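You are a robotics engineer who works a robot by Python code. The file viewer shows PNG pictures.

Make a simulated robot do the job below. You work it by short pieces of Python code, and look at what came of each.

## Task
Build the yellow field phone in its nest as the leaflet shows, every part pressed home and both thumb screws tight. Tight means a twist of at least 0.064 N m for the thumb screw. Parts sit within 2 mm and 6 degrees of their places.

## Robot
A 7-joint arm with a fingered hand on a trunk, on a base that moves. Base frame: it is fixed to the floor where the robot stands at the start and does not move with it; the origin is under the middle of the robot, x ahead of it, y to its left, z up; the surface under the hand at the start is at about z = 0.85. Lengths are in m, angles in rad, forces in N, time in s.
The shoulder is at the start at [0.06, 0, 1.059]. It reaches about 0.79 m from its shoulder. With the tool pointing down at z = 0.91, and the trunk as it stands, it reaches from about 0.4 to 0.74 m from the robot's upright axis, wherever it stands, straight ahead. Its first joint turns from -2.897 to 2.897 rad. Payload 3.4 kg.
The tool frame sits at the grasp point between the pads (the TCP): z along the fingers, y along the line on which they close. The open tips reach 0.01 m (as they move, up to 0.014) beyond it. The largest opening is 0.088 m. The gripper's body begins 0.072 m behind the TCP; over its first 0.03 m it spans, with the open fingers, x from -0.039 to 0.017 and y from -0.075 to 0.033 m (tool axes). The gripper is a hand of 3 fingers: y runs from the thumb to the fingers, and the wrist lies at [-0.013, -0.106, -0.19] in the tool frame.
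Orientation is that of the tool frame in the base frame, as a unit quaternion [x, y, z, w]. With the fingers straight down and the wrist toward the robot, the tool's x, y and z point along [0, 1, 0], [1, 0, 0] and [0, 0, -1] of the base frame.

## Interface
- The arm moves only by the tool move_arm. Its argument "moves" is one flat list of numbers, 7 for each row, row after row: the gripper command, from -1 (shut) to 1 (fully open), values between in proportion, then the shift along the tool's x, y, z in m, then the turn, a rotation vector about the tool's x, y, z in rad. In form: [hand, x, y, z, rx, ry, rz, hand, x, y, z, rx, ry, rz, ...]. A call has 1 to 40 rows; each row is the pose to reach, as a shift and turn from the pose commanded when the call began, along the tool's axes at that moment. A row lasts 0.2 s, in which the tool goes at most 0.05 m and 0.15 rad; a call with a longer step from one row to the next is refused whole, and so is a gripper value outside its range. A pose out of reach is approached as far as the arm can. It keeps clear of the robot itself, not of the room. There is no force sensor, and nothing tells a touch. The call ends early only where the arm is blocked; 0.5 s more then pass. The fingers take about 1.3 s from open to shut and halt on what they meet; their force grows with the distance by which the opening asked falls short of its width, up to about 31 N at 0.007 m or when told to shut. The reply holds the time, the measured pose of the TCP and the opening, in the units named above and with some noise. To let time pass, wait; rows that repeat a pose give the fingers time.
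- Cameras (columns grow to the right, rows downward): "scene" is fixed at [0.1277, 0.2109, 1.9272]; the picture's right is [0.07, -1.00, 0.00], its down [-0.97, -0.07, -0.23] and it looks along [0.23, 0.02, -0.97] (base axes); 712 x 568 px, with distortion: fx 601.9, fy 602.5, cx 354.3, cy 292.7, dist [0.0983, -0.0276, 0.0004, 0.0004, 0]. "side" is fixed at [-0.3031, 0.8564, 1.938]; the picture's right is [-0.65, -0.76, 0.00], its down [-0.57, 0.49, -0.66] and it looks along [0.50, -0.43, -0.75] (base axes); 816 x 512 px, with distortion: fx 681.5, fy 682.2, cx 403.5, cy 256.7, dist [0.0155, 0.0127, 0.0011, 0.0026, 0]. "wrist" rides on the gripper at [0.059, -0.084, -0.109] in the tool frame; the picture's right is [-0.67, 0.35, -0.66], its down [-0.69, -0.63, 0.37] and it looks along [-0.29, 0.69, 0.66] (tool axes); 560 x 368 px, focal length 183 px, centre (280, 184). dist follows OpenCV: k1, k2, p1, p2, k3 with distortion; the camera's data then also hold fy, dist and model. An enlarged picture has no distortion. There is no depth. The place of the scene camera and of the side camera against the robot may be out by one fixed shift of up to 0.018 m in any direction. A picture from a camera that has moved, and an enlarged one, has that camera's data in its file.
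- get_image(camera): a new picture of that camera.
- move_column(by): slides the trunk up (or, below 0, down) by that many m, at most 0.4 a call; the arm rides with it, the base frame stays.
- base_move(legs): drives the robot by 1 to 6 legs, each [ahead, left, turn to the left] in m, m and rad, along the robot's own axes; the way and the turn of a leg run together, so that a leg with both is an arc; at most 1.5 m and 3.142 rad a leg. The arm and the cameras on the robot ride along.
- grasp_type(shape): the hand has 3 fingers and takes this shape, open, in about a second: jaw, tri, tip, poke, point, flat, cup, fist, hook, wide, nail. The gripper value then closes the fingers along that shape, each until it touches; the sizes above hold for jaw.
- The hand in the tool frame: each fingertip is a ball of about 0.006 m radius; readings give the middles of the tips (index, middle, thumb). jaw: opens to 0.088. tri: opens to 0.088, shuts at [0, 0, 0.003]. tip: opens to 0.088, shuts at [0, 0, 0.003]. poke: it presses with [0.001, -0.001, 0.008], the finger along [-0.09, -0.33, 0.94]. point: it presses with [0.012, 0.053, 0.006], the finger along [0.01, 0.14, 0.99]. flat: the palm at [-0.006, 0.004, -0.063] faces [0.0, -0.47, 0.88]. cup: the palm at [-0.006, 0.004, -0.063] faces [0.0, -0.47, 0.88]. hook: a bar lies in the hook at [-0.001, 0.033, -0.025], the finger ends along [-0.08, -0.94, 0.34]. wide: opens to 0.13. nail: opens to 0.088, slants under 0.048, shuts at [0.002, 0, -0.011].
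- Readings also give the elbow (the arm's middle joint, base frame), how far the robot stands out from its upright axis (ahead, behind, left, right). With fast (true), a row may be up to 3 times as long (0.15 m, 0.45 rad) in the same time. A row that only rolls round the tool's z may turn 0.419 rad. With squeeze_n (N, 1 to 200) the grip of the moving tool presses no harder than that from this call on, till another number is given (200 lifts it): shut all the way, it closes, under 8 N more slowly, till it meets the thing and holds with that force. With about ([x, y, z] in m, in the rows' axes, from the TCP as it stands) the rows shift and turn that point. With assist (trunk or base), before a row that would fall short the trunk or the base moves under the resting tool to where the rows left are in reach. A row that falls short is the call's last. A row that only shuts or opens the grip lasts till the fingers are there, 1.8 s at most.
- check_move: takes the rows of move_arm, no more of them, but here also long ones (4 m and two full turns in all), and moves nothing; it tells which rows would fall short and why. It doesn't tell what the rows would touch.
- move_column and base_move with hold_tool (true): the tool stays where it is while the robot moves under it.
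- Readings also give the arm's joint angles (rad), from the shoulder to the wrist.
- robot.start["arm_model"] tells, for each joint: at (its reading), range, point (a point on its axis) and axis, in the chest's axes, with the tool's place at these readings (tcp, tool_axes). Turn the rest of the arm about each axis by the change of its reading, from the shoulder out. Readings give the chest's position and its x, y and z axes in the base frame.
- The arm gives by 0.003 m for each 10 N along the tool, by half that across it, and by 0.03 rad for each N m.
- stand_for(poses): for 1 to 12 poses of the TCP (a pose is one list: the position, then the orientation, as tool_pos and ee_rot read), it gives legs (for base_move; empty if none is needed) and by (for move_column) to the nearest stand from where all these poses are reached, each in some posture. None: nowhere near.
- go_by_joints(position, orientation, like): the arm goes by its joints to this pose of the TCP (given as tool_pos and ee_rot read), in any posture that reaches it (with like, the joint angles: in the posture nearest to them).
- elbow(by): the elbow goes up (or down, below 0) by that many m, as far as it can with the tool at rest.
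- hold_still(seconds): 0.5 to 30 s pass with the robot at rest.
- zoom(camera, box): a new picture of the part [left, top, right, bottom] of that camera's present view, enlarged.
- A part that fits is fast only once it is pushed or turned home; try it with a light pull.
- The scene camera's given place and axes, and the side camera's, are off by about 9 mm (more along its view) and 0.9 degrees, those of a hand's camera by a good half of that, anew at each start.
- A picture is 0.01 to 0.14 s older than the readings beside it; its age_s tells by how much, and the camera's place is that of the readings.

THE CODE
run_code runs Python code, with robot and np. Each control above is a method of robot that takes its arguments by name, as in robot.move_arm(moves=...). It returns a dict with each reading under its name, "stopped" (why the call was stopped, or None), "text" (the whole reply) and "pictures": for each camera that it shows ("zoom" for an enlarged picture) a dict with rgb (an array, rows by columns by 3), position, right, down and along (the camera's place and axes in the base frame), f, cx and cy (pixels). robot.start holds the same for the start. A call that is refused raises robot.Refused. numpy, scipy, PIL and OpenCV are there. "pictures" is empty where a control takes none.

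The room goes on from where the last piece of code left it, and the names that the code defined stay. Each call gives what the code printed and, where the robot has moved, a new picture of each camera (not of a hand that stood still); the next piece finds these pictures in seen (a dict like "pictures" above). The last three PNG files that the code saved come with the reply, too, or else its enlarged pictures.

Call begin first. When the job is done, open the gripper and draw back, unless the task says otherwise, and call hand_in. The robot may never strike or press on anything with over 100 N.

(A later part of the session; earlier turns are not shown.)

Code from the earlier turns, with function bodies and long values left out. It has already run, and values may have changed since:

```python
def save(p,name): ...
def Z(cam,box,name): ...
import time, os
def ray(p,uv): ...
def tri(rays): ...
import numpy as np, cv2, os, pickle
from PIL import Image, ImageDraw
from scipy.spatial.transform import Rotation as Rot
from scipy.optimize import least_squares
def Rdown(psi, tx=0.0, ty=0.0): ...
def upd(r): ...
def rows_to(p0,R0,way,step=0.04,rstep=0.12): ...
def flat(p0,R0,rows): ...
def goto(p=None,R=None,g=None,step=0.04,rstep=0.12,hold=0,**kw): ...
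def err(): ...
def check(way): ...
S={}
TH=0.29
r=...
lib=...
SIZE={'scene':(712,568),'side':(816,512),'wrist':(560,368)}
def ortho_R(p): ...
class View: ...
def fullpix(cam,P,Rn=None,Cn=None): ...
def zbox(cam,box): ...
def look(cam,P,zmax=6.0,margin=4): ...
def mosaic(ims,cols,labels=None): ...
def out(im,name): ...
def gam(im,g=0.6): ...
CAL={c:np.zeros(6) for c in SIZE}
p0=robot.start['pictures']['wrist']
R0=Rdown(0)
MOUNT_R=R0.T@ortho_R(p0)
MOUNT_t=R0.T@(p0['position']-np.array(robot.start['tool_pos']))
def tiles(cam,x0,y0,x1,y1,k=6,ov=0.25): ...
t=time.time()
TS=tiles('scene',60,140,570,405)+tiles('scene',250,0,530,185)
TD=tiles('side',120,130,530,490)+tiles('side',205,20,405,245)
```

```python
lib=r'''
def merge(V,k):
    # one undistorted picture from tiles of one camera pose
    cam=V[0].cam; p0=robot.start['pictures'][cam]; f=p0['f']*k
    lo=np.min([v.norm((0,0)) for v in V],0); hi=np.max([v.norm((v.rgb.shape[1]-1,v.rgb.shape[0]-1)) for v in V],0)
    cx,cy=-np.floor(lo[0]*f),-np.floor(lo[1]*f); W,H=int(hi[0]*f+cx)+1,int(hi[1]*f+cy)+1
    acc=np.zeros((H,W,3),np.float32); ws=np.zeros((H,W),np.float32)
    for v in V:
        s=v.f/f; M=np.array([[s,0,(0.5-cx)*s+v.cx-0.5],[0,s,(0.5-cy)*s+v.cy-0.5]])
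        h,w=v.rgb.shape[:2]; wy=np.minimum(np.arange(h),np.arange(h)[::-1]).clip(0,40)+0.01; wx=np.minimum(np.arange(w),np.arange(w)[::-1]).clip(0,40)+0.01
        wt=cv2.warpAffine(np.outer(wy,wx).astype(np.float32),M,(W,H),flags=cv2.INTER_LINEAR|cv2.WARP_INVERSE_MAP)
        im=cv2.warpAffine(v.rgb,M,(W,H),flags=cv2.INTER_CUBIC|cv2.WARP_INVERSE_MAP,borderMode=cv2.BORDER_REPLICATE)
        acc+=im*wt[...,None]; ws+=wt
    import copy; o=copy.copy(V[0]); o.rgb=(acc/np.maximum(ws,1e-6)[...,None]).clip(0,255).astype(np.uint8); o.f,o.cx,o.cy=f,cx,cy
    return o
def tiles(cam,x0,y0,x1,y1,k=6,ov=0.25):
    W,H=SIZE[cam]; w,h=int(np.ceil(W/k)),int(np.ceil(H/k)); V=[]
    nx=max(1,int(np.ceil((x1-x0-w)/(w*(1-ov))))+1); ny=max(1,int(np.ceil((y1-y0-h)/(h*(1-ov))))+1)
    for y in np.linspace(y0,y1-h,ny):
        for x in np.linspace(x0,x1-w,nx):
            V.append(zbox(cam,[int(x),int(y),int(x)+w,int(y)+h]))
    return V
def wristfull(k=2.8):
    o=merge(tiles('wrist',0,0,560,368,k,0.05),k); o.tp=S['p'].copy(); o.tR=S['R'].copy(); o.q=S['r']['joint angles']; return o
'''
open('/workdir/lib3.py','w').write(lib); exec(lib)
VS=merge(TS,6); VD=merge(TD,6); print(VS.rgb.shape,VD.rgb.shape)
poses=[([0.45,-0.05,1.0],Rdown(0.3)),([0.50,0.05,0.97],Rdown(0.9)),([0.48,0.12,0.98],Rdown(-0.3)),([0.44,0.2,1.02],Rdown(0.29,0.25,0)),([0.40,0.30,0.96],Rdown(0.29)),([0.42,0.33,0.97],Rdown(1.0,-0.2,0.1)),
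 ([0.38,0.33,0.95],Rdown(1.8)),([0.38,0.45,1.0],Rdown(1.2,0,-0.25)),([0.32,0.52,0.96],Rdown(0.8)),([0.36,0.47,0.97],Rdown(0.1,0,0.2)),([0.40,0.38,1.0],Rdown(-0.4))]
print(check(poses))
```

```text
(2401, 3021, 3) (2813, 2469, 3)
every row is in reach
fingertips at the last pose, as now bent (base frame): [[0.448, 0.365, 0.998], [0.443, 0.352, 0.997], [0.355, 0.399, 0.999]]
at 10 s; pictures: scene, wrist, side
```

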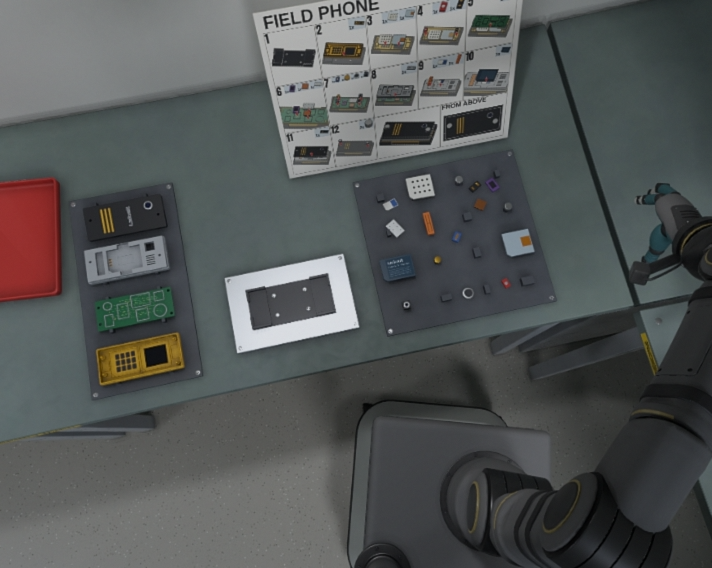

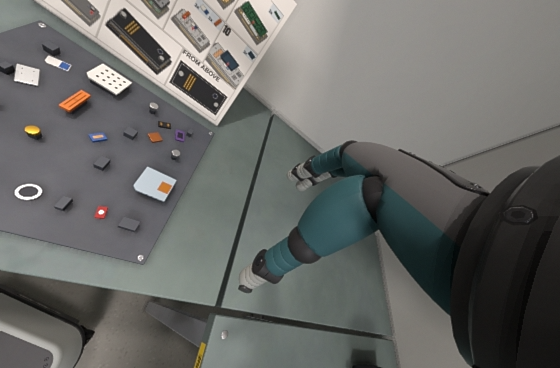

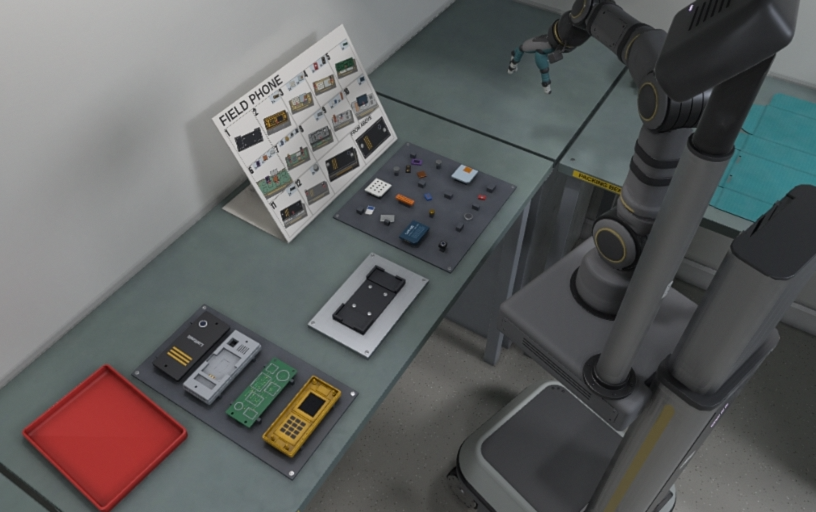

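```python
VW=[]
for p,R in poses:
    goto(p,R); upd(robot.hold_still(seconds=0.6))
    print(err(),S['r']['joint angles'],S['r']['chest position'])
    VW.append(wristfull())
out(mosaic([cv2.resize(v.rgb,(420,276),interpolation=cv2.INTER_AREA) for v in VW],3,list(range(len(VW)))),'a.png')
```

```text
(array([ 0.7, -0.4, -1.2]), array([ 0.4228, -2.7977, -1.8004])) [-0.063, -0.04, -0.367, 2.154, 0.658, 0.571, -1.086] [-0.0009, 0.0005, 1.0577]
(array([-0.5,  0. , -0.9]), array([-2.4612,  5.095 , -6.2353])) [-0.105, 0.295, -0.237, 1.855, 0.874, 0.827, -1.564] [-0.0006, 0.0006, 1.0577]
(array([-0.2,  0.3,  1. ]), array([ 1.1872, -1.6099, -0.9971])) [-0.976, 0.148, -0.597, 2.03, -0.621, 0.564, 1.169] [-0.0008, 0.0008, 1.0577]
(array([0.2, 0.7, 0.8]), array([-1.1804,  2.0839, -0.8955])) [-0.826, 0.159, -0.379, 1.792, -0.009, 0.813, 0.178] [0.0001, 0.0017, 1.059]
(array([ 1.4,  2.5, -0.7]), array([ 1.604 , -1.1953,  0.9955])) [-1.253, 0.227, -0.475, 2.007, -0.529, 0.414, 0.958] [-0.0, 0.0019, 1.0595]
(array([ 0.4, -1.3,  0.2]), array([-2.5324, -2.2203, -6.8082])) [0.279, 0.424, 0.958, 1.981, 0.511, 0.185, -0.932] [0.0002, 0.0017, 1.0595]
(array([ 3. , -0.1, -1.4]), array([ 1.9863,  0.2286, -4.798 ])) [0.138, 0.646, 0.92, 1.689, 0.14, 0.766, -1.279] [0.0003, 0.0017, 1.0595]
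(array([ 0.8,  0.7, -0.1]), array([ 0.4231,  0.958 , -2.2464])) [-0.766, 0.454, 0.26, 1.539, -0.349, 0.496, -0.068] [0.0001, 0.0021, 1.0595]
(array([ 0.2,  1.5, -0.6]), array([-5.561 ,  2.256 , -2.4748])) [-1.129, 0.635, 0.024, 1.365, -0.421, 0.569, 0.639] [-0.0006, 0.0012, 1.0588]
(array([ 1.4,  0.1, -1.7]), array([-1.2849, -1.6481,  0.8301])) [-1.349, 0.56, -0.318, 1.506, -0.473, 0.644, 1.403] [-0.0007, 0.0011, 1.0588]
(array([1.5, 1.3, 1.5]), array([ 2.7717, -0.5618, -1.4467])) [-1.332, 0.604, -0.428, 1.337, -0.433, 1.152, 1.552] [-0.0006, 0.0011, 1.0588]
at 37 s; pictures: scene, wrist, side, a.png
```

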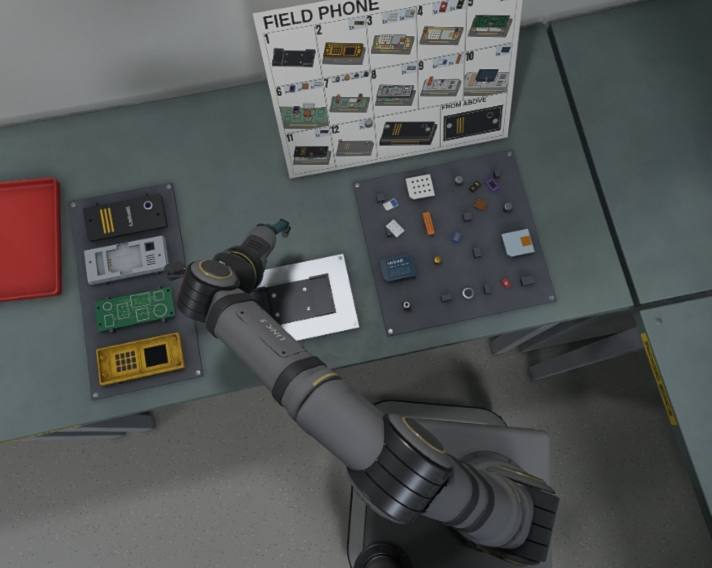

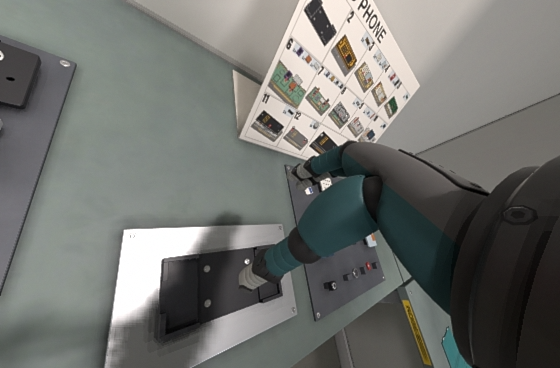

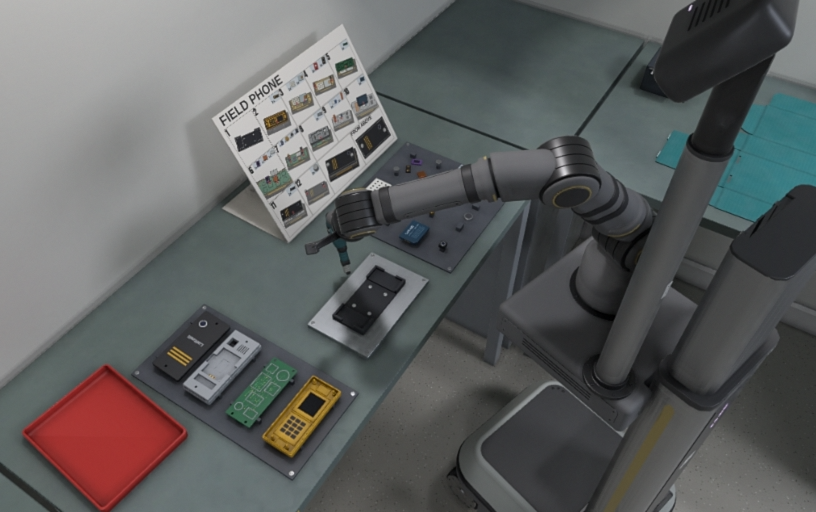

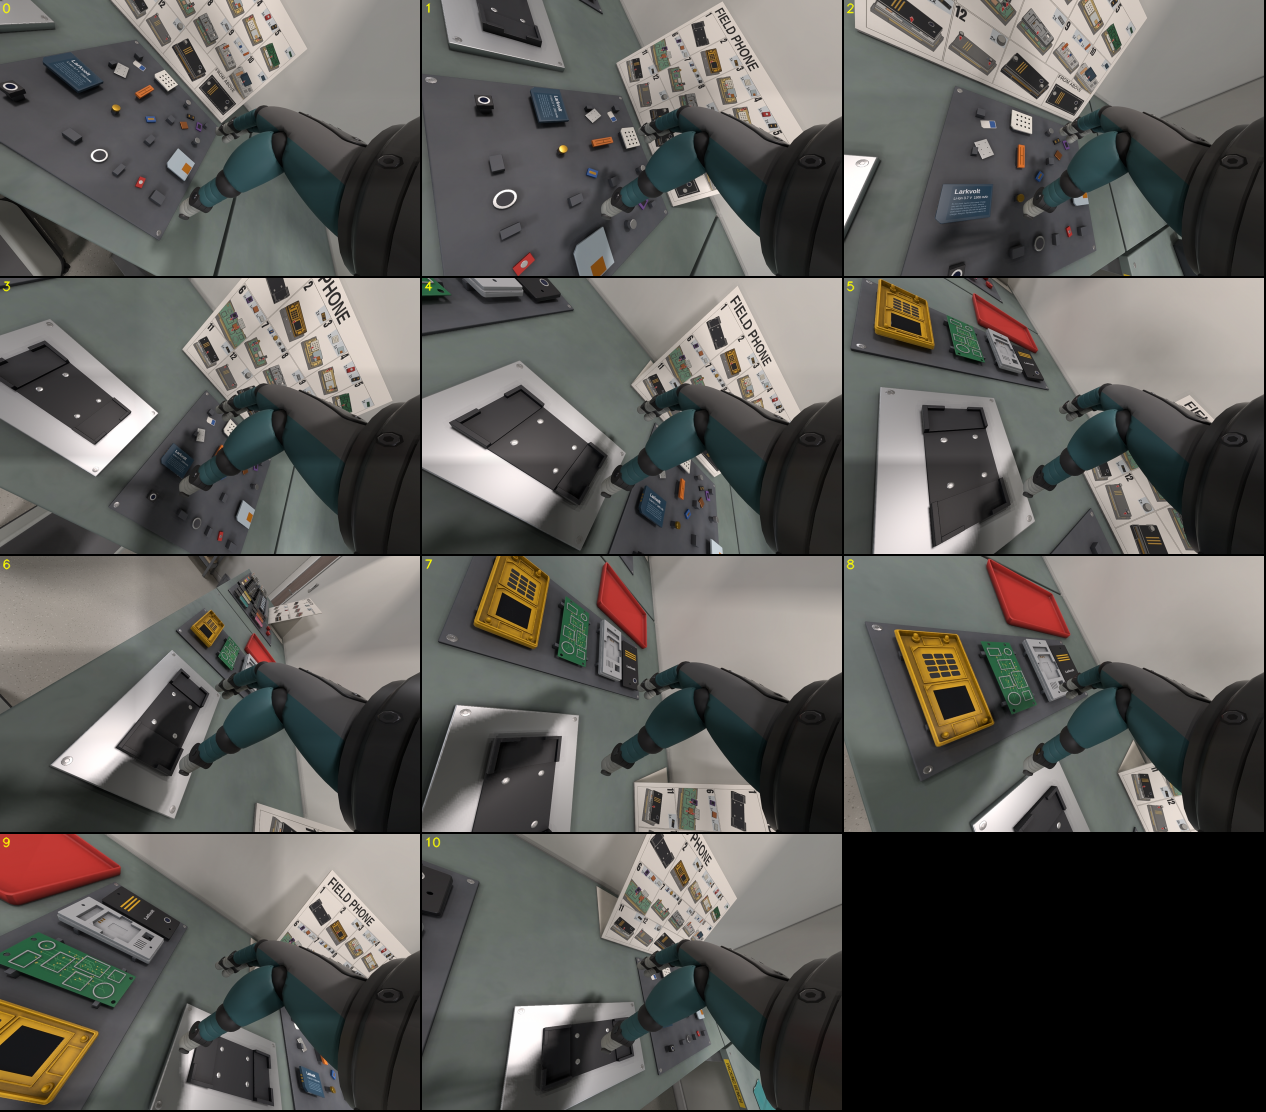

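```python
clicks={0:dict(A3=(158,234),A1=(133,43)),
1:dict(A4=(431,79),A1=(620,97),N3=(452,42),N2=(558,62),M3=(497,18),M2=(523,21)),
2:dict(A1=(960,91),N2=(862,163),A3=(1093,248)),
3:dict(N1=(49,324),N2=(153,412),N3=(95,470),M1=(64,374),M4=(39,389),M2=(103,402),M3=(77,416),A4=(116,505),A1=(207,394)),
4:dict(N1=(519,366),N3=(581,541),M4=(514,442),M1=(551,421),M2=(581,448),M3=(551,476),B2=(567,308)),
5:dict(B3=(860,345),N4=(891,393),N1=(1004,402),M4=(945,439),M1=(975,437),M2=(984,475),N2=(1029,519),A1=(1090,515),B2=(1044,386)),
6:dict(N3=(66,761),N2=(172,809),N4=(173,654),M4=(174,694),M3=(150,718)),
7:dict(B3=(452,638),N4=(462,711),N1=(573,719),M4=(506,780),M1=(541,773),B2=(634,694)),
8:dict(B4=(877,628),B3=(924,771)),9:dict(B1=(119,887),B2=(183,900)),10:dict(B2=(470,881),N1=(521,1011))}
VIEWS=VW+[VS,VD]
obs=[]
for i,d in clicks.items():
    v=VW[i]; s=v.rgb.shape[1]/420
    for n,(x,y) in d.items(): obs.append((i,n,v.norm(((x-(i%3)*422+0.5)*s,(y-(i//3)*278+0.5)*s)),1/140))
def add_fixed(cam,box,pts,i):
    v=zbox(cam,box)
    for n,uv in pts.items(): obs.append((i,n,v.norm(uv),1/2000))
add_fixed('scene',[350,145,560,340],dict(A1=(71.5,117),A2=(515,27),A3=(638,446),A4=(170,545)),11)
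add_fixed('side',[330,135,520,275],dict(A1=(88,294),A2=(346,33),A3=(728,188),A4=(497,486)),12)
add_fixed('scene',[60,175,230,405],dict(B1=(181,76),B2=(411,30),B3=(482,490),B4=(236,542)),11)
add_fixed('side',[130,295,360,480],dict(B1=(109,213),B2=(294,35),B3=(706,272),B4=(536,491)),12)
add_fixed('scene',[220,245,365,360],dict(N1=(44,180),N2=(588,67),N3=(658,390),N4=(100,508),M1=(262,250),M2=(413,219),M3=(433,313),M4=(280,346)),11)
add_fixed('side',[300,245,440,365],dict(N1=(165,331),N2=(419,45),N3=(636,150),N4=(393,455),M1=(339,257),M2=(408,176),M3=(473,209),M4=(405,291)),12)
names=sorted({o[1] for o in obs}); LM={}
for n in names:
    rs=[]
    for i,m,xy,_ in obs:
        if m==n and i>=11:
            R,C=VIEWS[i].pose(); d=R@np.r_[xy,1]; rs.append((C,d/np.linalg.norm(d)))
    LM[n]=tri(rs)[0]
cams=['scene','side','wrist']
def res(x):
    cal={c:x[6*k:6*k+6] for k,c in enumerate(cams)}; L=x[18:].reshape(-1,3); o=[]
    PO=[(v.Rn@Rot.from_rotvec(cal[v.cam][:3]).as_matrix(),v.Cn+v.Rn@cal[v.cam][3:]) for v in VIEWS]
    for i,n,xy,sg in obs:
        R,C=PO[i]; q=(L[names.index(n)]-C)@R; o+=list((q[:2]/q[2]-xy)/sg)
    return np.r_[o,x[:18]/0.02]
x0=np.r_[np.zeros(18),np.concatenate([LM[n] for n in names])]
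sol=least_squares(res,x0,loss='soft_l1'); x=sol.x
for k,c in enumerate(cams): CAL[c]=x[6*k:6*k+6].copy(); print(c,CAL[c])
for k,n in enumerate(names): LM[n]=x[18+3*k:21+3*k].copy(); print(n,LM[n])
e=res(x)[:-18].reshape(-1,2); print([(o[0],o[1],round(float(np.linalg.norm(a)),1)) for o,a in zip(obs,e) if np.linalg.norm(a)>1.5], e.std())
out(np.zeros((8,8,3),np.uint8),'a.png')
```

```text
scene [ 0.0002 -0.0058 -0.0049 -0.0011 -0.0127  0.0115]
side [ 0.0014  0.0131 -0.0021 -0.0008  0.0045  0.0175]
wrist [ 0.0006 -0.008   0.0056 -0.0018  0.001   0.0006]
A1 [0.5961 0.2483 0.8551]
A2 [ 0.6805 -0.0344  0.8556]
A3 [ 0.4065 -0.115   0.8573]
A4 [0.3236 0.1669 0.8552]
B1 [0.5147 0.7678 0.854 ]
B2 [0.5646 0.6011 0.8538]
B3 [0.2241 0.4992 0.855 ]
B4 [0.175  0.6663 0.8538]
M1 [0.37   0.3808 0.8664]
M2 [0.3862 0.3266 0.8662]
M3 [0.3516 0.3162 0.8646]
M4 [0.3353 0.3707 0.8664]
N1 [0.3907 0.4642 0.8622]
N2 [0.4491 0.2683 0.8628]
N3 [0.3305 0.2322 0.8618]
N4 [0.272  0.4288 0.862 ]
[(0, 'A1', 3.7), (1, 'A4', 2.8), (1, 'A1', 2.1), (1, 'N3', 4.6), (1, 'N2', 2.1), (1, 'M3', 7.6), (3, 'M1', 2.0), (3, 'M2', 4.3), (4, 'M1', 10.6), (4, 'M2', 6.4), (4, 'M3', 7.0), (4, 'B2', 2.2), (5, 'N1', 13.5), (5, 'B2', 2.6), (6, 'M3', 5.0), (7, 'N4', 3.2), (7, 'M4', 1.6), (7, 'B2', 3.6), (8, 'B3', 1.6), (9, 'B1', 4.2), (9, 'B2', 27.2)] 2.8348821234717674
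at 37 s; pictures: a.png
```

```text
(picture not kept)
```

```python
def fullray(cam,uv):
    p0=robot.start['pictures'][cam]; K=np.array([[p0['f'],0,p0['cx']],[0,p0['fy'],p0['cy']],[0,0,1]])
    xy=cv2.undistortPoints(np.array([[uv]],float)+0.5,K,np.array(p0['dist']))[0,0]
    R,C=(VS if cam=='scene' else VD).pose(); d=R@np.r_[xy,1]; return C,d/np.linalg.norm(d)
BL,e1=tri([fullray('scene',(290,178)),fullray('side',(289,242))]); BR,e2=tri([fullray('scene',(509,137)),fullray('side',(397,139))]); TL,e3=tri([fullray('scene',(253,14)),fullray('side',(212,117))])
print(BL,BR,TL,e1,e2,e3)
lx=(BR-BL)/np.linalg.norm(BR-BL); ly=TL-BL; ly-=lx*(ly@lx); ly/=np.linalg.norm(ly); print(lx,ly)
TH=0.2897; EU=np.array([np.sin(TH),-np.cos(TH),0]); EV=np.array([np.cos(TH),np.sin(TH),0]); EZ=np.array([0,0,1.]); O=np.array([0.3606,0.3484,0])
def W(u,v,z): return O+u*EU+v*EV+z*EZ
def T(P): P=np.asarray(P)-O; return np.array([P@EU,P@EV,P@EZ])
for n in names: print(n,T(LM[n]))
a=VS.plane(W(-0.26,0.05,0.872),EU,EV,0.2,0.36,0.0005); b=VD.plane(W(-0.26,0.05,0.872),EU,EV,0.2,0.36,0.0005)
out(np.hstack([a,b]),'a.png')
Lc=(TL+BR)/2
a=VS.plane(Lc,lx,ly,0.42,0.3,0.001); b=VD.plane(Lc,lx,ly,0.42,0.3,0.001); c=VW[3].plane(Lc,lx,ly,0.42,0.3,0.001)
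out(np.hstack([a,b,c]),'b.png')
```

```text
[0.5997 0.3749 0.8548] [ 0.7196 -0.0349  0.8457] [0.7431 0.4163 1.1178] [np.float64(0.0006129872489539059), np.float64(0.0006129872489539039)] [np.float64(0.0006678524332220683), np.float64(0.0006678524332222448)] [np.float64(0.0008129548666397047), np.float64(0.0008129548666394261)]
[ 0.2806 -0.9596 -0.0212] [0.4788 0.1208 0.8696]
A1 [0.1631 0.1971 0.8551]
A2 [0.4582 0.1972 0.8556]
A3 [ 0.4573 -0.0884  0.8573]
A4 [ 0.1633 -0.0873  0.8552]
B1 [-0.3579  0.2674  0.854 ]
B2 [-0.1839  0.2677  0.8538]
B3 [-0.1835 -0.0877  0.855 ]
B4 [-0.3577 -0.087   0.8538]
M1 [-0.0284  0.0183  0.8664]
M2 [0.0282 0.0184 0.8662]
M3 [ 0.0283 -0.0178  0.8646]
M4 [-0.0286 -0.0179  0.8664]
N1 [-0.1024  0.0619  0.8622]
N2 [0.102  0.0619 0.8628]
N3 [ 0.1027 -0.062   0.8618]
N4 [-0.1023 -0.0619  0.862 ]
at 37 s; pictures: a.png, b.png
```

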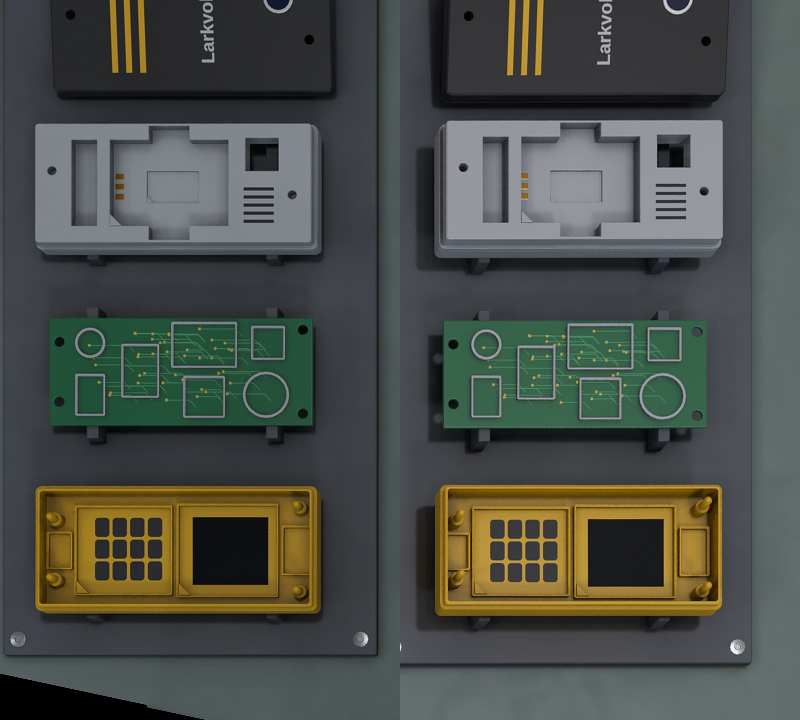

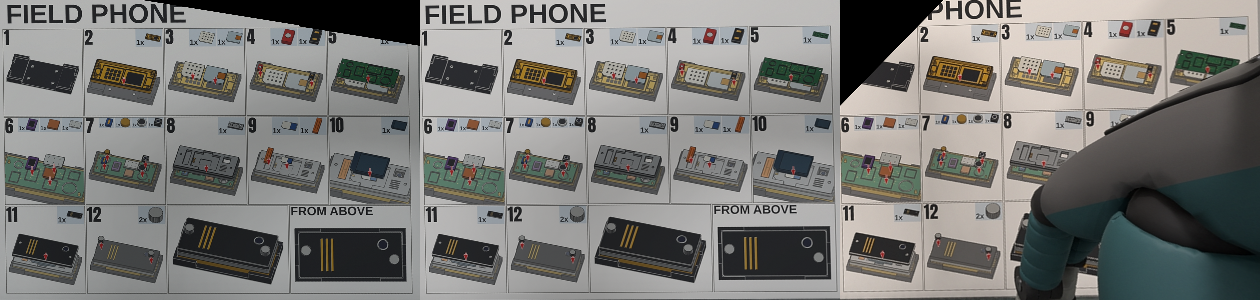

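```python
lib=r'''
def gray(im): return cv2.cvtColor(im,cv2.COLOR_RGB2GRAY).astype(np.float32)
def subpix(m):
    _,mx,_,(x,y)=cv2.minMaxLoc(m)
    if x==0 or y==0 or x==m.shape[1]-1 or y==m.shape[0]-1: return None,0
    dx=(m[y,x-1]-m[y,x+1])/(2*(m[y,x-1]-2*m[y,x]+m[y,x+1])-1e-12); dy=(m[y-1,x]-m[y+1,x])/(2*(m[y-1,x]-2*m[y,x]+m[y+1,x])-1e-12)
    return np.array([x+dx-(m.shape[1]-1)/2,y+dy-(m.shape[0]-1)/2]),mx
def bp(g,s1=1.0,s2=6): return cv2.GaussianBlur(g,(0,0),s1)-cv2.GaussianBlur(g,(0,0),s2)
def match(ref,v,P,ex,ey,size,res,srch):
    n=int(round(srch/res)); N=ref.shape[0]+2*n
    im=v.plane(P,ex,ey,N*res,N*res,res)
    if (im.max(2)==0).mean()>0.02: return None,0
    m=cv2.matchTemplate(bp(gray(im)),ref,cv2.TM_CCOEFF_NORMED); d,s=subpix(m)
    if d is None: return None,0
    return P+ex*d[0]*res-ey*d[1]*res,s
def refpatch(v,P,ex,ey,size,res):
    N=int(round(size/res)); im=bp(gray(v.plane(P,ex,ey,(N+20)*res,(N+20)*res,res))); return im[10:-10,10:-10].copy()
def onz(v,uv,z):
    C,d=v.ray(uv); return C+d*(z-C[2])/d[2]
'''
open('/workdir/lib4.py','w').write(lib); exec(lib)
marks=[]  # [P,ex,ey,size,res]
g=gray(VS.plane(Lc,lx,ly,0.40,0.27,0.001)); 
msk=(cv2.erode((g>0).astype(np.uint8),np.ones((41,41),np.uint8))*255)
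for x,y in cv2.goodFeaturesToTrack(g,60,0.05,28,mask=msk)[:,0]:
    marks.append([Lc+lx*(x-199.5)*0.001-ly*(y-134.5)*0.001,lx,ly,0.026,0.0005])
def ab(px,py,z):  # from picture a (scene half)
    P=W(-0.26+(px-199.5)*0.0005,0.05-(py-359.5)*0.0005,0.872); return onz(VS,VS.proj(P),z)
for px,py,z in [(110,538,.866),(147,538,.866),(110,561,.866),(147,561,.866),(197,521,.866),(263,521,.866),(263,580,.866),(197,580,.866),
   (140,360,.869),(190,345,.869),(225,345,.869),(205,392,.869),(145,385,.869),(90,343,.869),(268,342,.869),(90,395,.869),(258,205,.877),(128,68,.873),(208,50,.873),(208,15,.873),(277,0,.873)]:
    marks.append([ab(px,py,z),EU,EV,0.014,0.0003])
for n in names: marks.append([LM[n].copy(),EU,EV,0.012,0.0003])
vz=zbox('scene',[350,145,560,340])
for uv,z in [((183,340),.872),((195,365),.872),((243,115),.868),((270,125),.868),((565,281),.87),((170,172),.857),((183,243),.857),((466,117),.857),((415,120),.857),((363,268),.857),((507,403),.857),((397,432),.857),((216,467),.872),((281,229),.868)]:
    marks.append([onz(vz,uv,z),EU,EV,0.018,0.0003])
# depth from the two fixed cameras
for m in marks:
    for it in range(2):
        ref=refpatch(VS,*m); Q,s=match(ref,VD,*m,0.006 if it==0 else 0.002)
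        if Q is not None and s>0.5:
            X,e=tri([VS.ray(VS.proj(m[0])),VD.ray(VD.proj(Q))])
            if e[0]<0.0015: C,d=VS.ray(VS.proj(m[0])); m[0]=C+d*((X-C)@d)
NU=np.zeros((len(VW),6))
def bundle(srch,thr,free=True):
    global NU
    ob=[]
    for j,m in enumerate(marks):
        ref=refpatch(VS,*m); oj=[(11,j,VS.norm(VS.proj(m[0])),1.0)]
        for i,v in enumerate(VIEWS):
            if i==11: continue
            R,C=v.pose(); d=m[0]-C
            if d@R[:,2]<0.02 or abs(d@np.cross(m[1],m[2]))/np.linalg.norm(d)<0.35: continue
            Q,s=match(ref,v,*m,srch)
            if Q is not None and s>thr: oj.append((i,j,v.norm(v.proj(Q)),s))
        if len(oj)>=3: ob+=oj
    I=np.array([o[0] for o in ob]); js=sorted({o[1] for o in ob}); J=np.array([js.index(o[1]) for o in ob]); XY=np.array([o[2] for o in ob]); SG=np.where(I>=11,0.5/3800,0.4/511)
    nv=len(VW)
    def poses_(x):
        cal={c:x[6*k:6*k+6] for k,c in enumerate(cams)}; nu=x[18:18+6*nv].reshape(-1,6); Rs=[];Cs=[]
        for i,v in enumerate(VIEWS):
            R=v.Rn@Rot.from_rotvec(cal[v.cam][:3]).as_matrix(); C=v.Cn+v.Rn@cal[v.cam][3:]
            if i<nv:
                dR=Rot.from_rotvec(nu[i,:3]).as_matrix(); R=dR@R; C=v.tp+dR@(C-v.tp)+nu[i,3:]
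            Rs.append(R);Cs.append(C)
        return np.array(Rs),np.array(Cs)
    def rs(x):
        Rs,Cs=poses_(x); L=x[18+6*nv:].reshape(-1,3); q=np.einsum('ni,nij->nj',L[J]-Cs[I],Rs[I])
        nu=x[18:18+6*nv].reshape(-1,6)
        return np.r_[((q[:,:2]/q[:,2:]-XY)/SG[:,None]).ravel(),x[:18]/0.02,(nu[:,:3]/0.001).ravel(),(nu[:,3:]/0.0005).ravel()]
    x0=np.r_[np.concatenate([CAL[c] for c in cams]),NU.ravel(),np.concatenate([marks[j][0] for j in js])]
    x=least_squares(rs,x0,loss='cauchy',f_scale=2.0,x_scale=1e-3,max_nfev=40).x
    for k,c in enumerate(cams): CAL[c]=x[6*k:6*k+6].copy()
    NU=x[18:18+6*nv].reshape(-1,6).copy(); Rs,Cs=poses_(x)
    for i in range(nv): VW[i].fix=(Rs[i],Cs[i])
    for k,j in enumerate(js): marks[j][0]=x[18+6*nv+3*k:21+6*nv+3*k].copy()
    e=np.linalg.norm(rs(x)[:2*len(ob)].reshape(-1,2),axis=1)
    print(len(js),len(ob),[(i,int((I==i).sum()),round(float(np.median(e[I==i])),2)) for i in range(13) if (I==i).any()]); print(CAL)
    return js
t=time.time()
bundle(0.008,0.6); bundle(0.003,0.6); js=bundle(0.0015,0.65); print(time.time()-t)
print(NU*1000)
out(np.zeros((8,8,3),np.uint8),'a.png')
```

```text
109 666 [(0, 45, 0.25), (1, 53, 0.24), (2, 43, 0.28), (3, 52, 0.23), (4, 43, 0.18), (5, 35, 0.32), (6, 17, 0.52), (7, 35, 0.23), (8, 27, 0.26), (9, 42, 0.3), (10, 57, 0.22), (11, 109, 0.27), (12, 108, 0.29)]
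{'scene': array([ 0.0005, -0.0078, -0.0054,  0.0003, -0.0124,  0.0154]), 'side': array([ 0.0001,  0.0106, -0.0007,  0.0021,  0.0037,  0.0217]), 'wrist': array([-0.0044, -0.0166,  0.0096, -0.0004,  0.0012,  0.0026])}
108 676 [(0, 45, 0.22), (1, 53, 0.19), (2, 45, 0.17), (3, 52, 0.14), (4, 44, 0.14), (5, 35, 0.31), (6, 17, 0.48), (7, 36, 0.21), (8, 28, 0.18), (9, 48, 0.18), (10, 58, 0.18), (11, 108, 0.22), (12, 107, 0.22)]
{'scene': array([ 0.0004, -0.0079, -0.0055,  0.0004, -0.0125,  0.0155]), 'side': array([ 0.0001,  0.0106, -0.0008,  0.0021,  0.0036,  0.0218]), 'wrist': array([-0.0044, -0.0167,  0.0095, -0.0004,  0.0012,  0.0026])}
108 656 [(0, 46, 0.22), (1, 51, 0.18), (2, 44, 0.16), (3, 51, 0.16), (4, 43, 0.15), (5, 32, 0.25), (6, 14, 0.31), (7, 36, 0.18), (8, 28, 0.19), (9, 46, 0.14), (10, 56, 0.14), (11, 108, 0.2), (12, 101, 0.2)]
{'scene': array([ 0.0003, -0.008 , -0.0055,  0.0005, -0.0127,  0.0155]), 'side': array([ 0.0003,  0.0106, -0.0006,  0.0021,  0.004 ,  0.0219]), 'wrist': array([-0.0042, -0.0167,  0.0096, -0.0004,  0.0013,  0.0027])}
27.419591903686523
[[-0.2632 -0.3049  0.1045  0.2958 -0.1328 -0.1008]
 [ 0.9285 -0.3412 -0.8246 -1.3835 -0.2482 -0.9378]
 [ 0.6815 -0.6043  0.1091  0.1131  0.572   0.478 ]
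 [ 1.0318  0.2303 -1.0732  0.5813 -0.2522 -0.2258]
 [-0.638   0.4376  0.297   0.0198 -0.4585  0.6017]
 [-1.1842 -0.2416 -1.3617  0.3951  0.0532  0.0072]
 [ 0.5051  0.0439  1.87   -0.2915  0.9945  0.5587]
 [-0.8711 -0.3375 -0.0396 -0.0124 -0.1609 -1.0253]
 [ 0.1561  0.7937 -0.0928 -0.43   -0.835  -0.0833]
 [ 0.1781  0.5305 -0.27    0.484   0.9831 -0.2035]
 [-0.8224 -0.3113  1.4366 -0.6802  0.1525  0.3985]]
at 37 s; pictures: a.png
```

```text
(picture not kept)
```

```python
Ms=[v.tR.T@v.Rn for v in VW]; ts=[v.tR.T@(v.Cn-v.tp) for v in VW]
MOUNT_R=Rot.from_matrix(np.array(Ms)).mean().as_matrix(); MOUNT_t=np.mean(ts,0); print(MOUNT_t,np.std(ts,0))
def tool_from_cam(R,C):
    c=CAL['wrist']; Rn=R@Rot.from_rotvec(c[:3]).as_matrix().T; Cn=C-Rn@c[3:]; Rt=Rn@MOUNT_R.T; return Cn-Rt@MOUNT_t,Rt
for v in VW:
    p,R=tool_from_cam(*v.fix); print((p-v.cp)*1000,Rot.from_matrix(R@v.cR.T).as_rotvec()*1000,' vs reading',(p-v.tp)*1000)
for k,n in enumerate(names): LM[n]=marks[len(marks)-14-16+k][0].copy(); print(n,T(LM[n]))
for m in marks[-51:-30]+marks[-14:]: print(T(m[0]),end=' ')
```

```text
[ 0.0587 -0.0842 -0.1091] [0.0007 0.0007 0.0007]
[-0.4366 -0.0353 -0.9706] [ 0.1588 -2.2427 -1.3905]  vs reading [-1.1366  0.3647  0.2294]
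[-0.5718 -0.2681 -0.496 ] [-1.5077  3.1448 -6.1425]  vs reading [-0.0718 -0.2681  0.404 ]
[-0.2532 -0.0663  0.4641] [ 1.596  -0.7067 -0.8858]  vs reading [-0.0532 -0.3663 -0.5359]
[0.9013 0.8533 0.3125] [-1.2694  2.6745 -0.41  ]  vs reading [ 0.7013  0.1533 -0.4875]
[ 1.2376  1.9927 -0.6243] [-0.5172  0.1975  0.4702]  vs reading [-0.1624 -0.5073  0.0757]
[ 0.6995 -0.2273  0.4701] [-0.8692 -3.2398 -5.4823]  vs reading [0.2995 1.0727 0.2701]
[ 1.4467 -0.2983 -1.2955] [ 0.7904  3.594  -5.2825]  vs reading [-1.5533 -0.1983  0.1045]
[-0.0066  0.0871 -0.4594] [-0.4517 -0.0896 -2.649 ]  vs reading [-0.8066 -0.6129 -0.3594]
[ 0.9847  1.1037 -0.6658] [-4.9514  0.1849 -3.1718]  vs reading [ 0.7847 -0.3963 -0.0658]
[ 1.1631 -0.0921 -1.1074] [-0.497  -0.7462  1.7345]  vs reading [-0.2369 -0.1921  0.5926]
[1.2739 0.8978 0.5564] [ 2.9257 -0.8239 -2.0931]  vs reading [-0.2261 -0.4022 -0.9436]
A1 [0.1617 0.1964 0.8547]
A2 [0.456  0.1971 0.855 ]
A3 [ 0.4556 -0.0875  0.855 ]
A4 [ 0.1622 -0.087   0.8546]
B1 [-0.3575  0.2664  0.8548]
B2 [-0.184   0.2665  0.8548]
B3 [-0.1835 -0.0877  0.855 ]
B4 [-0.3566 -0.0869  0.8549]
M1 [-0.0289  0.0186  0.8651]
M2 [0.0277 0.0188 0.8646]
M3 [ 0.0278 -0.0177  0.8644]
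M4 [-0.0292 -0.0175  0.8648]
N1 [-0.1028  0.0626  0.8615]
N2 [0.1015 0.0625 0.8612]
N3 [ 0.1022 -0.0613  0.8611]
N4 [-0.1023 -0.0619  0.862 ]
[-0.3055 -0.0383  0.8685] [-0.2871 -0.0384  0.8685] [-0.3055 -0.0499  0.8685] [-0.287  -0.0499  0.8685] [-0.262  -0.03    0.8682] [-0.2291 -0.03    0.8685] [-0.2291 -0.0592  0.8684] [-0.2619 -0.0592  0.8682] [-0.2909  0.0506  0.8682] [-0.2658  0.0583  0.8681] [-0.2478  0.0574  0.8692] [-0.2582  0.0347  0.8682] [-0.288   0.0377  0.8692] [-0.3154  0.0588  0.8695] [-0.2266  0.0594  0.8689] [-0.3154  0.0322  0.8692] [-0.2281  0.1237  0.8807] [-0.2969  0.196   0.8688] [-0.2566  0.2052  0.8695] [-0.256   0.222   0.8714] [-0.2212  0.2288  0.8721] [0.1967 0.0323 0.8722] [0.2004 0.0154 0.8721] [0.2671 0.1689 0.8702] [0.282  0.1587 0.8702] [0.4354 0.0203 0.8707] [0.2155 0.1467 0.8554] [0.2125 0.0977 0.8586] [0.4077 0.1422 0.8584] [0.3755 0.147  0.8587] [0.3185 0.0576 0.8593] [ 0.3836 -0.0449  0.8587] [ 0.3128 -0.0488  0.8592] [ 0.1979 -0.0499  0.8757] [0.2722 0.0895 0.8721]
at 37 s; pictures: none, as the robot has not moved
```

```python
lib=r'''
def Wm(u,v,z): return W(u/1000,v/1000,z/1000)
def Tm(P): return T(P)*1000
def ortho(v,u,vv,z,w,h,res=0.2,tick=10,g=0.7,polys=None,grid=False):
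    # all in mm, table frame
    im=gam(v.plane(Wm(u,vv,z),EU,EV,w/1000,h/1000,res/1000),g); H,Wd=im.shape[:2]
    px=lambda a:(a-u)/res+(Wd-1)/2; py=lambda b:-(b-vv)/res+(H-1)/2
    for a in np.arange(np.ceil((u-w/2)/tick)*tick,u+w/2,tick):
        x=int(round(px(a))); cv2.line(im,(x,0),(x,6),(0,255,255),1); cv2.putText(im,'%g'%a,(x-10,17),cv2.FONT_HERSHEY_SIMPLEX,0.35,(0,255,255),1,cv2.LINE_AA)
        if grid:
            for b in np.arange(np.ceil((vv-h/2)/tick)*tick,vv+h/2,tick): cv2.circle(im,(x,int(round(py(b)))),1,(0,255,255),-1)
    for b in np.arange(np.ceil((vv-h/2)/tick)*tick,vv+h/2,tick):
        y=int(round(py(b))); cv2.line(im,(0,y),(6,y),(0,255,255),1); cv2.putText(im,'%g'%b,(8,y+4),cv2.FONT_HERSHEY_SIMPLEX,0.35,(0,255,255),1,cv2.LINE_AA)
    for pl,col in (polys or []):
        pl=np.array(pl,float)
        if pl.shape[1]==3:
            q=np.array([Tm(onz(v,v.proj(Wm(*a)),z/1000))[:2] for a in pl])
        else: q=pl
        pts=np.stack([px(q[:,0]),py(q[:,1])],-1)
        cv2.polylines(im,[np.round(pts*16).astype(np.int32)],True,col,1,cv2.LINE_AA,4)
    return im
'''
open('/workdir/lib5.py','w').write(lib); exec(lib)
out(np.vstack([ortho(v,-270,-44.5,868.4,160,76,0.15) for v in (VS,VD)]),'a.png')
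out(np.vstack([ortho(v,-270,-44.5,868.4,160,76,0.15) for v in (VW[8],VW[7])]),'b.png')
out(np.vstack([ortho(v,0,0,872,170,90,0.17,g=0.5) for v in (VS,VD)]),'c.png')
```

```text
at 37 s; pictures: a.png, b.png, c.png
```

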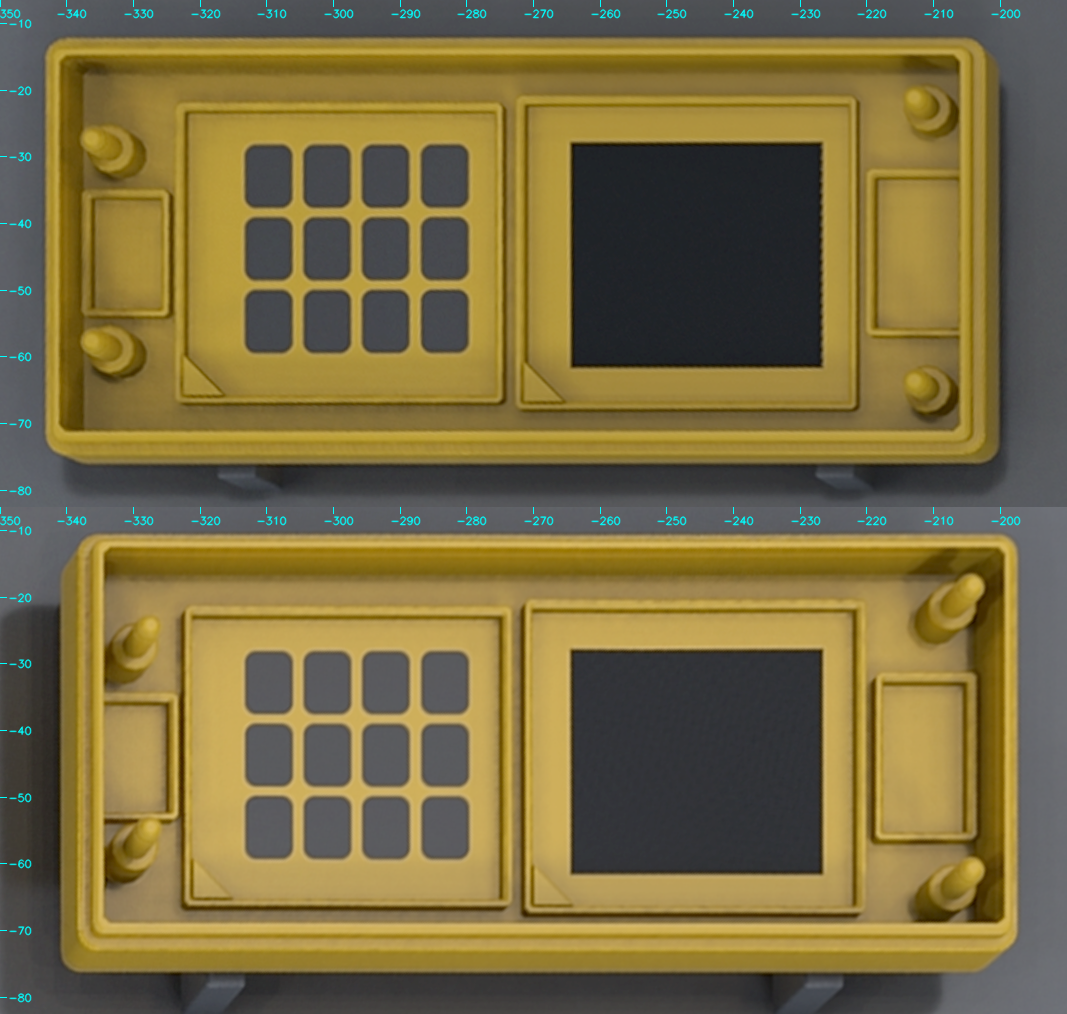

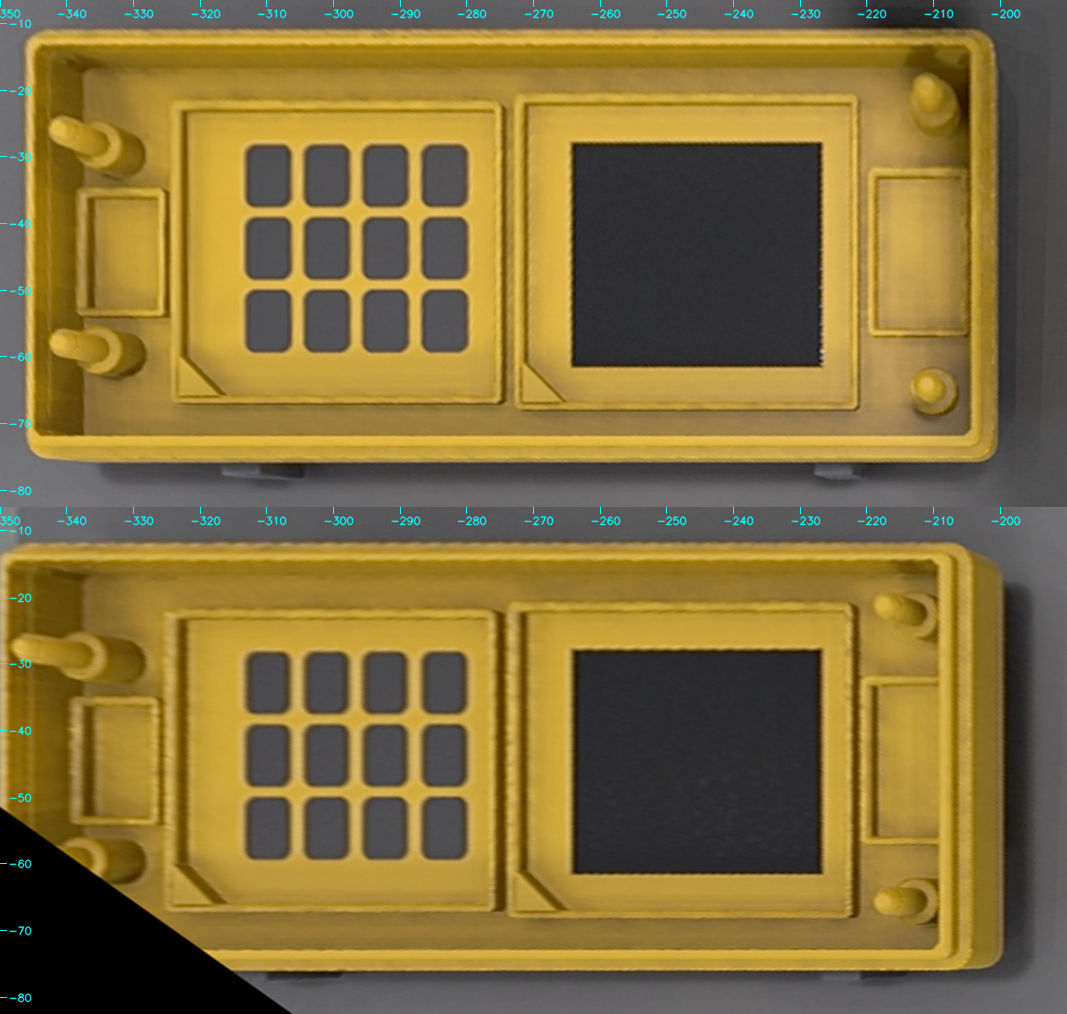

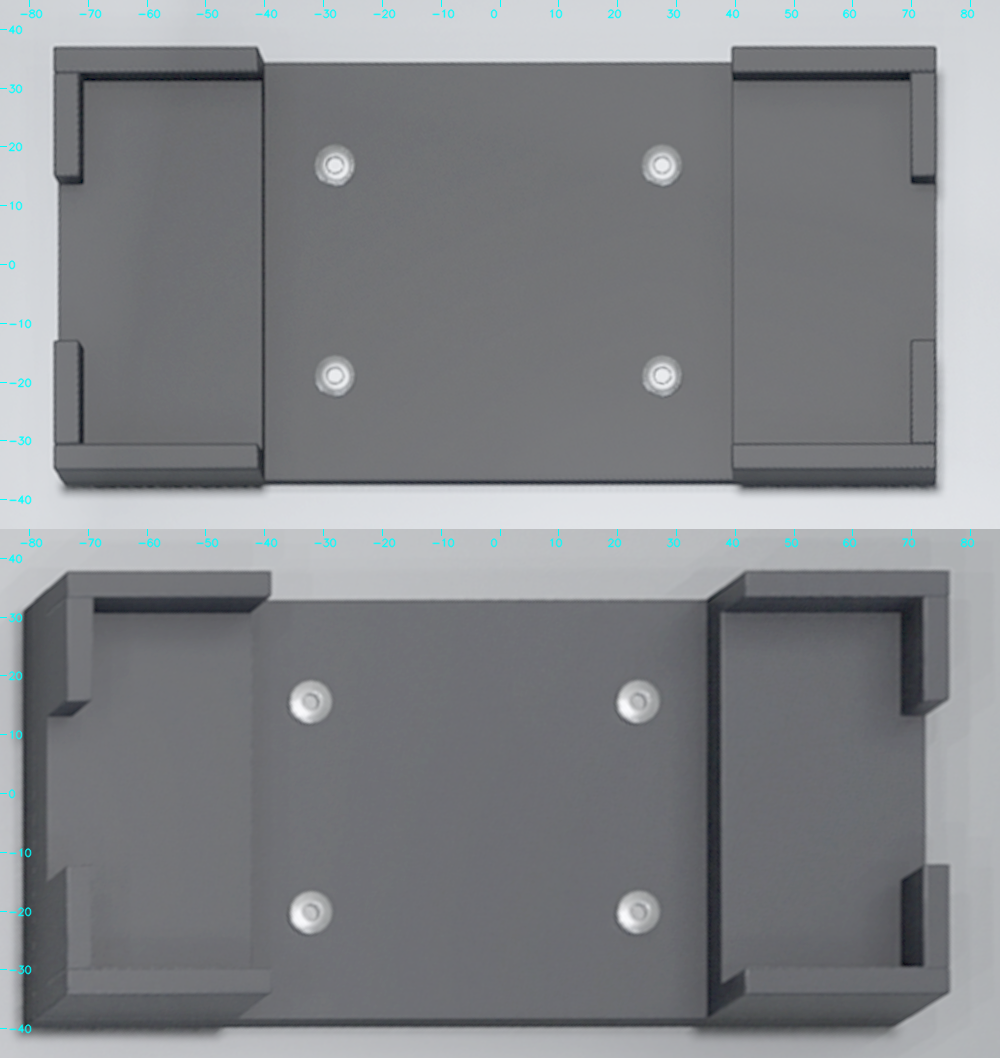

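```python
lib=r'''
def t2(geo,pts,views=None,stack='v'):
    # geo=(u,v,z,w,h,res); pts = pixel in each stacked ortho picture
    u,vv,z,w,h,res=geo; Wd,H=int(round(w/res)),int(round(h/res)); rs=[]
    for k,(pt,v) in enumerate(zip(pts,views or (VS,VD))):
        if pt is None: continue
        x,y=pt
        if stack=='v': y-=k*H
        else: x-=k*Wd
        rs.append(v.ray(v.proj(Wm(u+(x-(Wd-1)/2)*res,vv-(y-(H-1)/2)*res,z))))
    X,e=tri(rs); return np.round(Tm(X),2),round(max(e)*1000,2)
'''
open('/workdir/lib5.py','a').write(lib); exec(lib)
g=(0,0,872,170,90,0.17)
for nm,pts in dict(wallFL=[(55,47),(68,572)],wallFR=[(935,47),(948,571)],wallNR=[(935,466),(949,992)],wallNL=[(55,468),(68,994)],inFR=[(911,71),(924,596)],inNL=[(79,444),(92,969)],floorFR=[(733,80),(721,611)],baseF=[(733,63),(708,600)]).items(): print(nm,t2(g,pts))
g=(-270,-44.5,868.4,160,76,0.15)
for nm,pts in dict(lipinFR=[(960,57),(1003,549)],lipinNL=[(66,430),(105,923)],lipinNR=[(960,430),(1003,923)],lipinFL=[(66,57),(105,549)],
   pinFL=[(93,137),(148,626)],pinNL=[(93,341),(148,830)],pinFR=[(917,98),(973,585)],pinNR=[(917,380),(973,868)],
   kpFL=[(181,107),(188,610)],kpNR=[(501,400),(509,904)],dpFL=[(521,101),(528,604)],dpNR=[(855,407),(862,910)],
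   micNR=[(167,314),(174,818)],micFR=[(167,193),(174,697)],earFL=[(871,174),(878,677)],earNL=[(871,333),(878,837)]).items(): print(nm,t2(g,pts))
out(np.vstack([ortho(v,-270,44,868.2,150,70,0.15) for v in (VS,VD)]),'a.png')
out(np.vstack([ortho(v,-270,133,880,160,76,0.15) for v in (VS,VD)]),'b.png')
out(np.vstack([ortho(v,-270,215,870,160,80,0.2) for v in (VS,VD)]),'c.png')
```

```text
wallFL (array([-75.13,  36.02, 875.13]), np.float64(0.02))
wallFR (array([ 74.  ,  36.09, 875.18]), np.float64(0.06))
wallNR (array([ 74.06, -35.13, 875.3 ]), np.float64(0.12))
wallNL (array([-75.11, -35.4 , 875.07]), np.float64(0.1))
inFR (array([ 69.96,  31.95, 875.13]), np.float64(0.02))
inNL (array([-71.06, -31.27, 875.13]), np.float64(0.02))
floorFR (array([ 39.57,  32.18, 869.18]), np.float64(0.15))
baseF (array([ 39.52,  35.82, 865.91]), np.float64(0.01))
lipinFR (array([-203.56,  -17.07,  877.59]), np.float64(0.07))
lipinNL (array([-336.82,  -72.37,  876.76]), np.float64(0.09))
lipinNR (array([-203.55,  -72.58,  877.53]), np.float64(0.0))
lipinFL (array([-336.83,  -16.81,  876.82]), np.float64(0.16))
pinFL (array([-331.49,  -29.54,  880.05]), np.float64(0.01))
pinNL (array([-331.49,  -59.8 ,  880.05]), np.float64(0.01))
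pinFR (array([-209.23,  -23.71,  880.36]), np.float64(0.13))
pinNR (array([-209.22,  -65.58,  880.3 ]), np.float64(0.06))
kpFL (array([-322.25,  -22.83,  870.  ]), np.float64(0.12))
kpNR (array([-274.24,  -66.82,  870.13]), np.float64(0.03))
dpFL (array([-271.33,  -21.93,  869.99]), np.float64(0.12))
dpNR (array([-221.3 ,  -67.76,  869.99]), np.float64(0.12))
micNR (array([-324.34,  -53.89,  869.94]), np.float64(0.05))
micFR (array([-324.34,  -35.76,  869.94]), np.float64(0.05))
earFL (array([-218.91,  -32.86,  869.99]), np.float64(0.12))
earNL (array([-218.89,  -56.73,  869.94]), np.float64(0.05))
at 37 s; pictures: a.png, b.png, c.png
```

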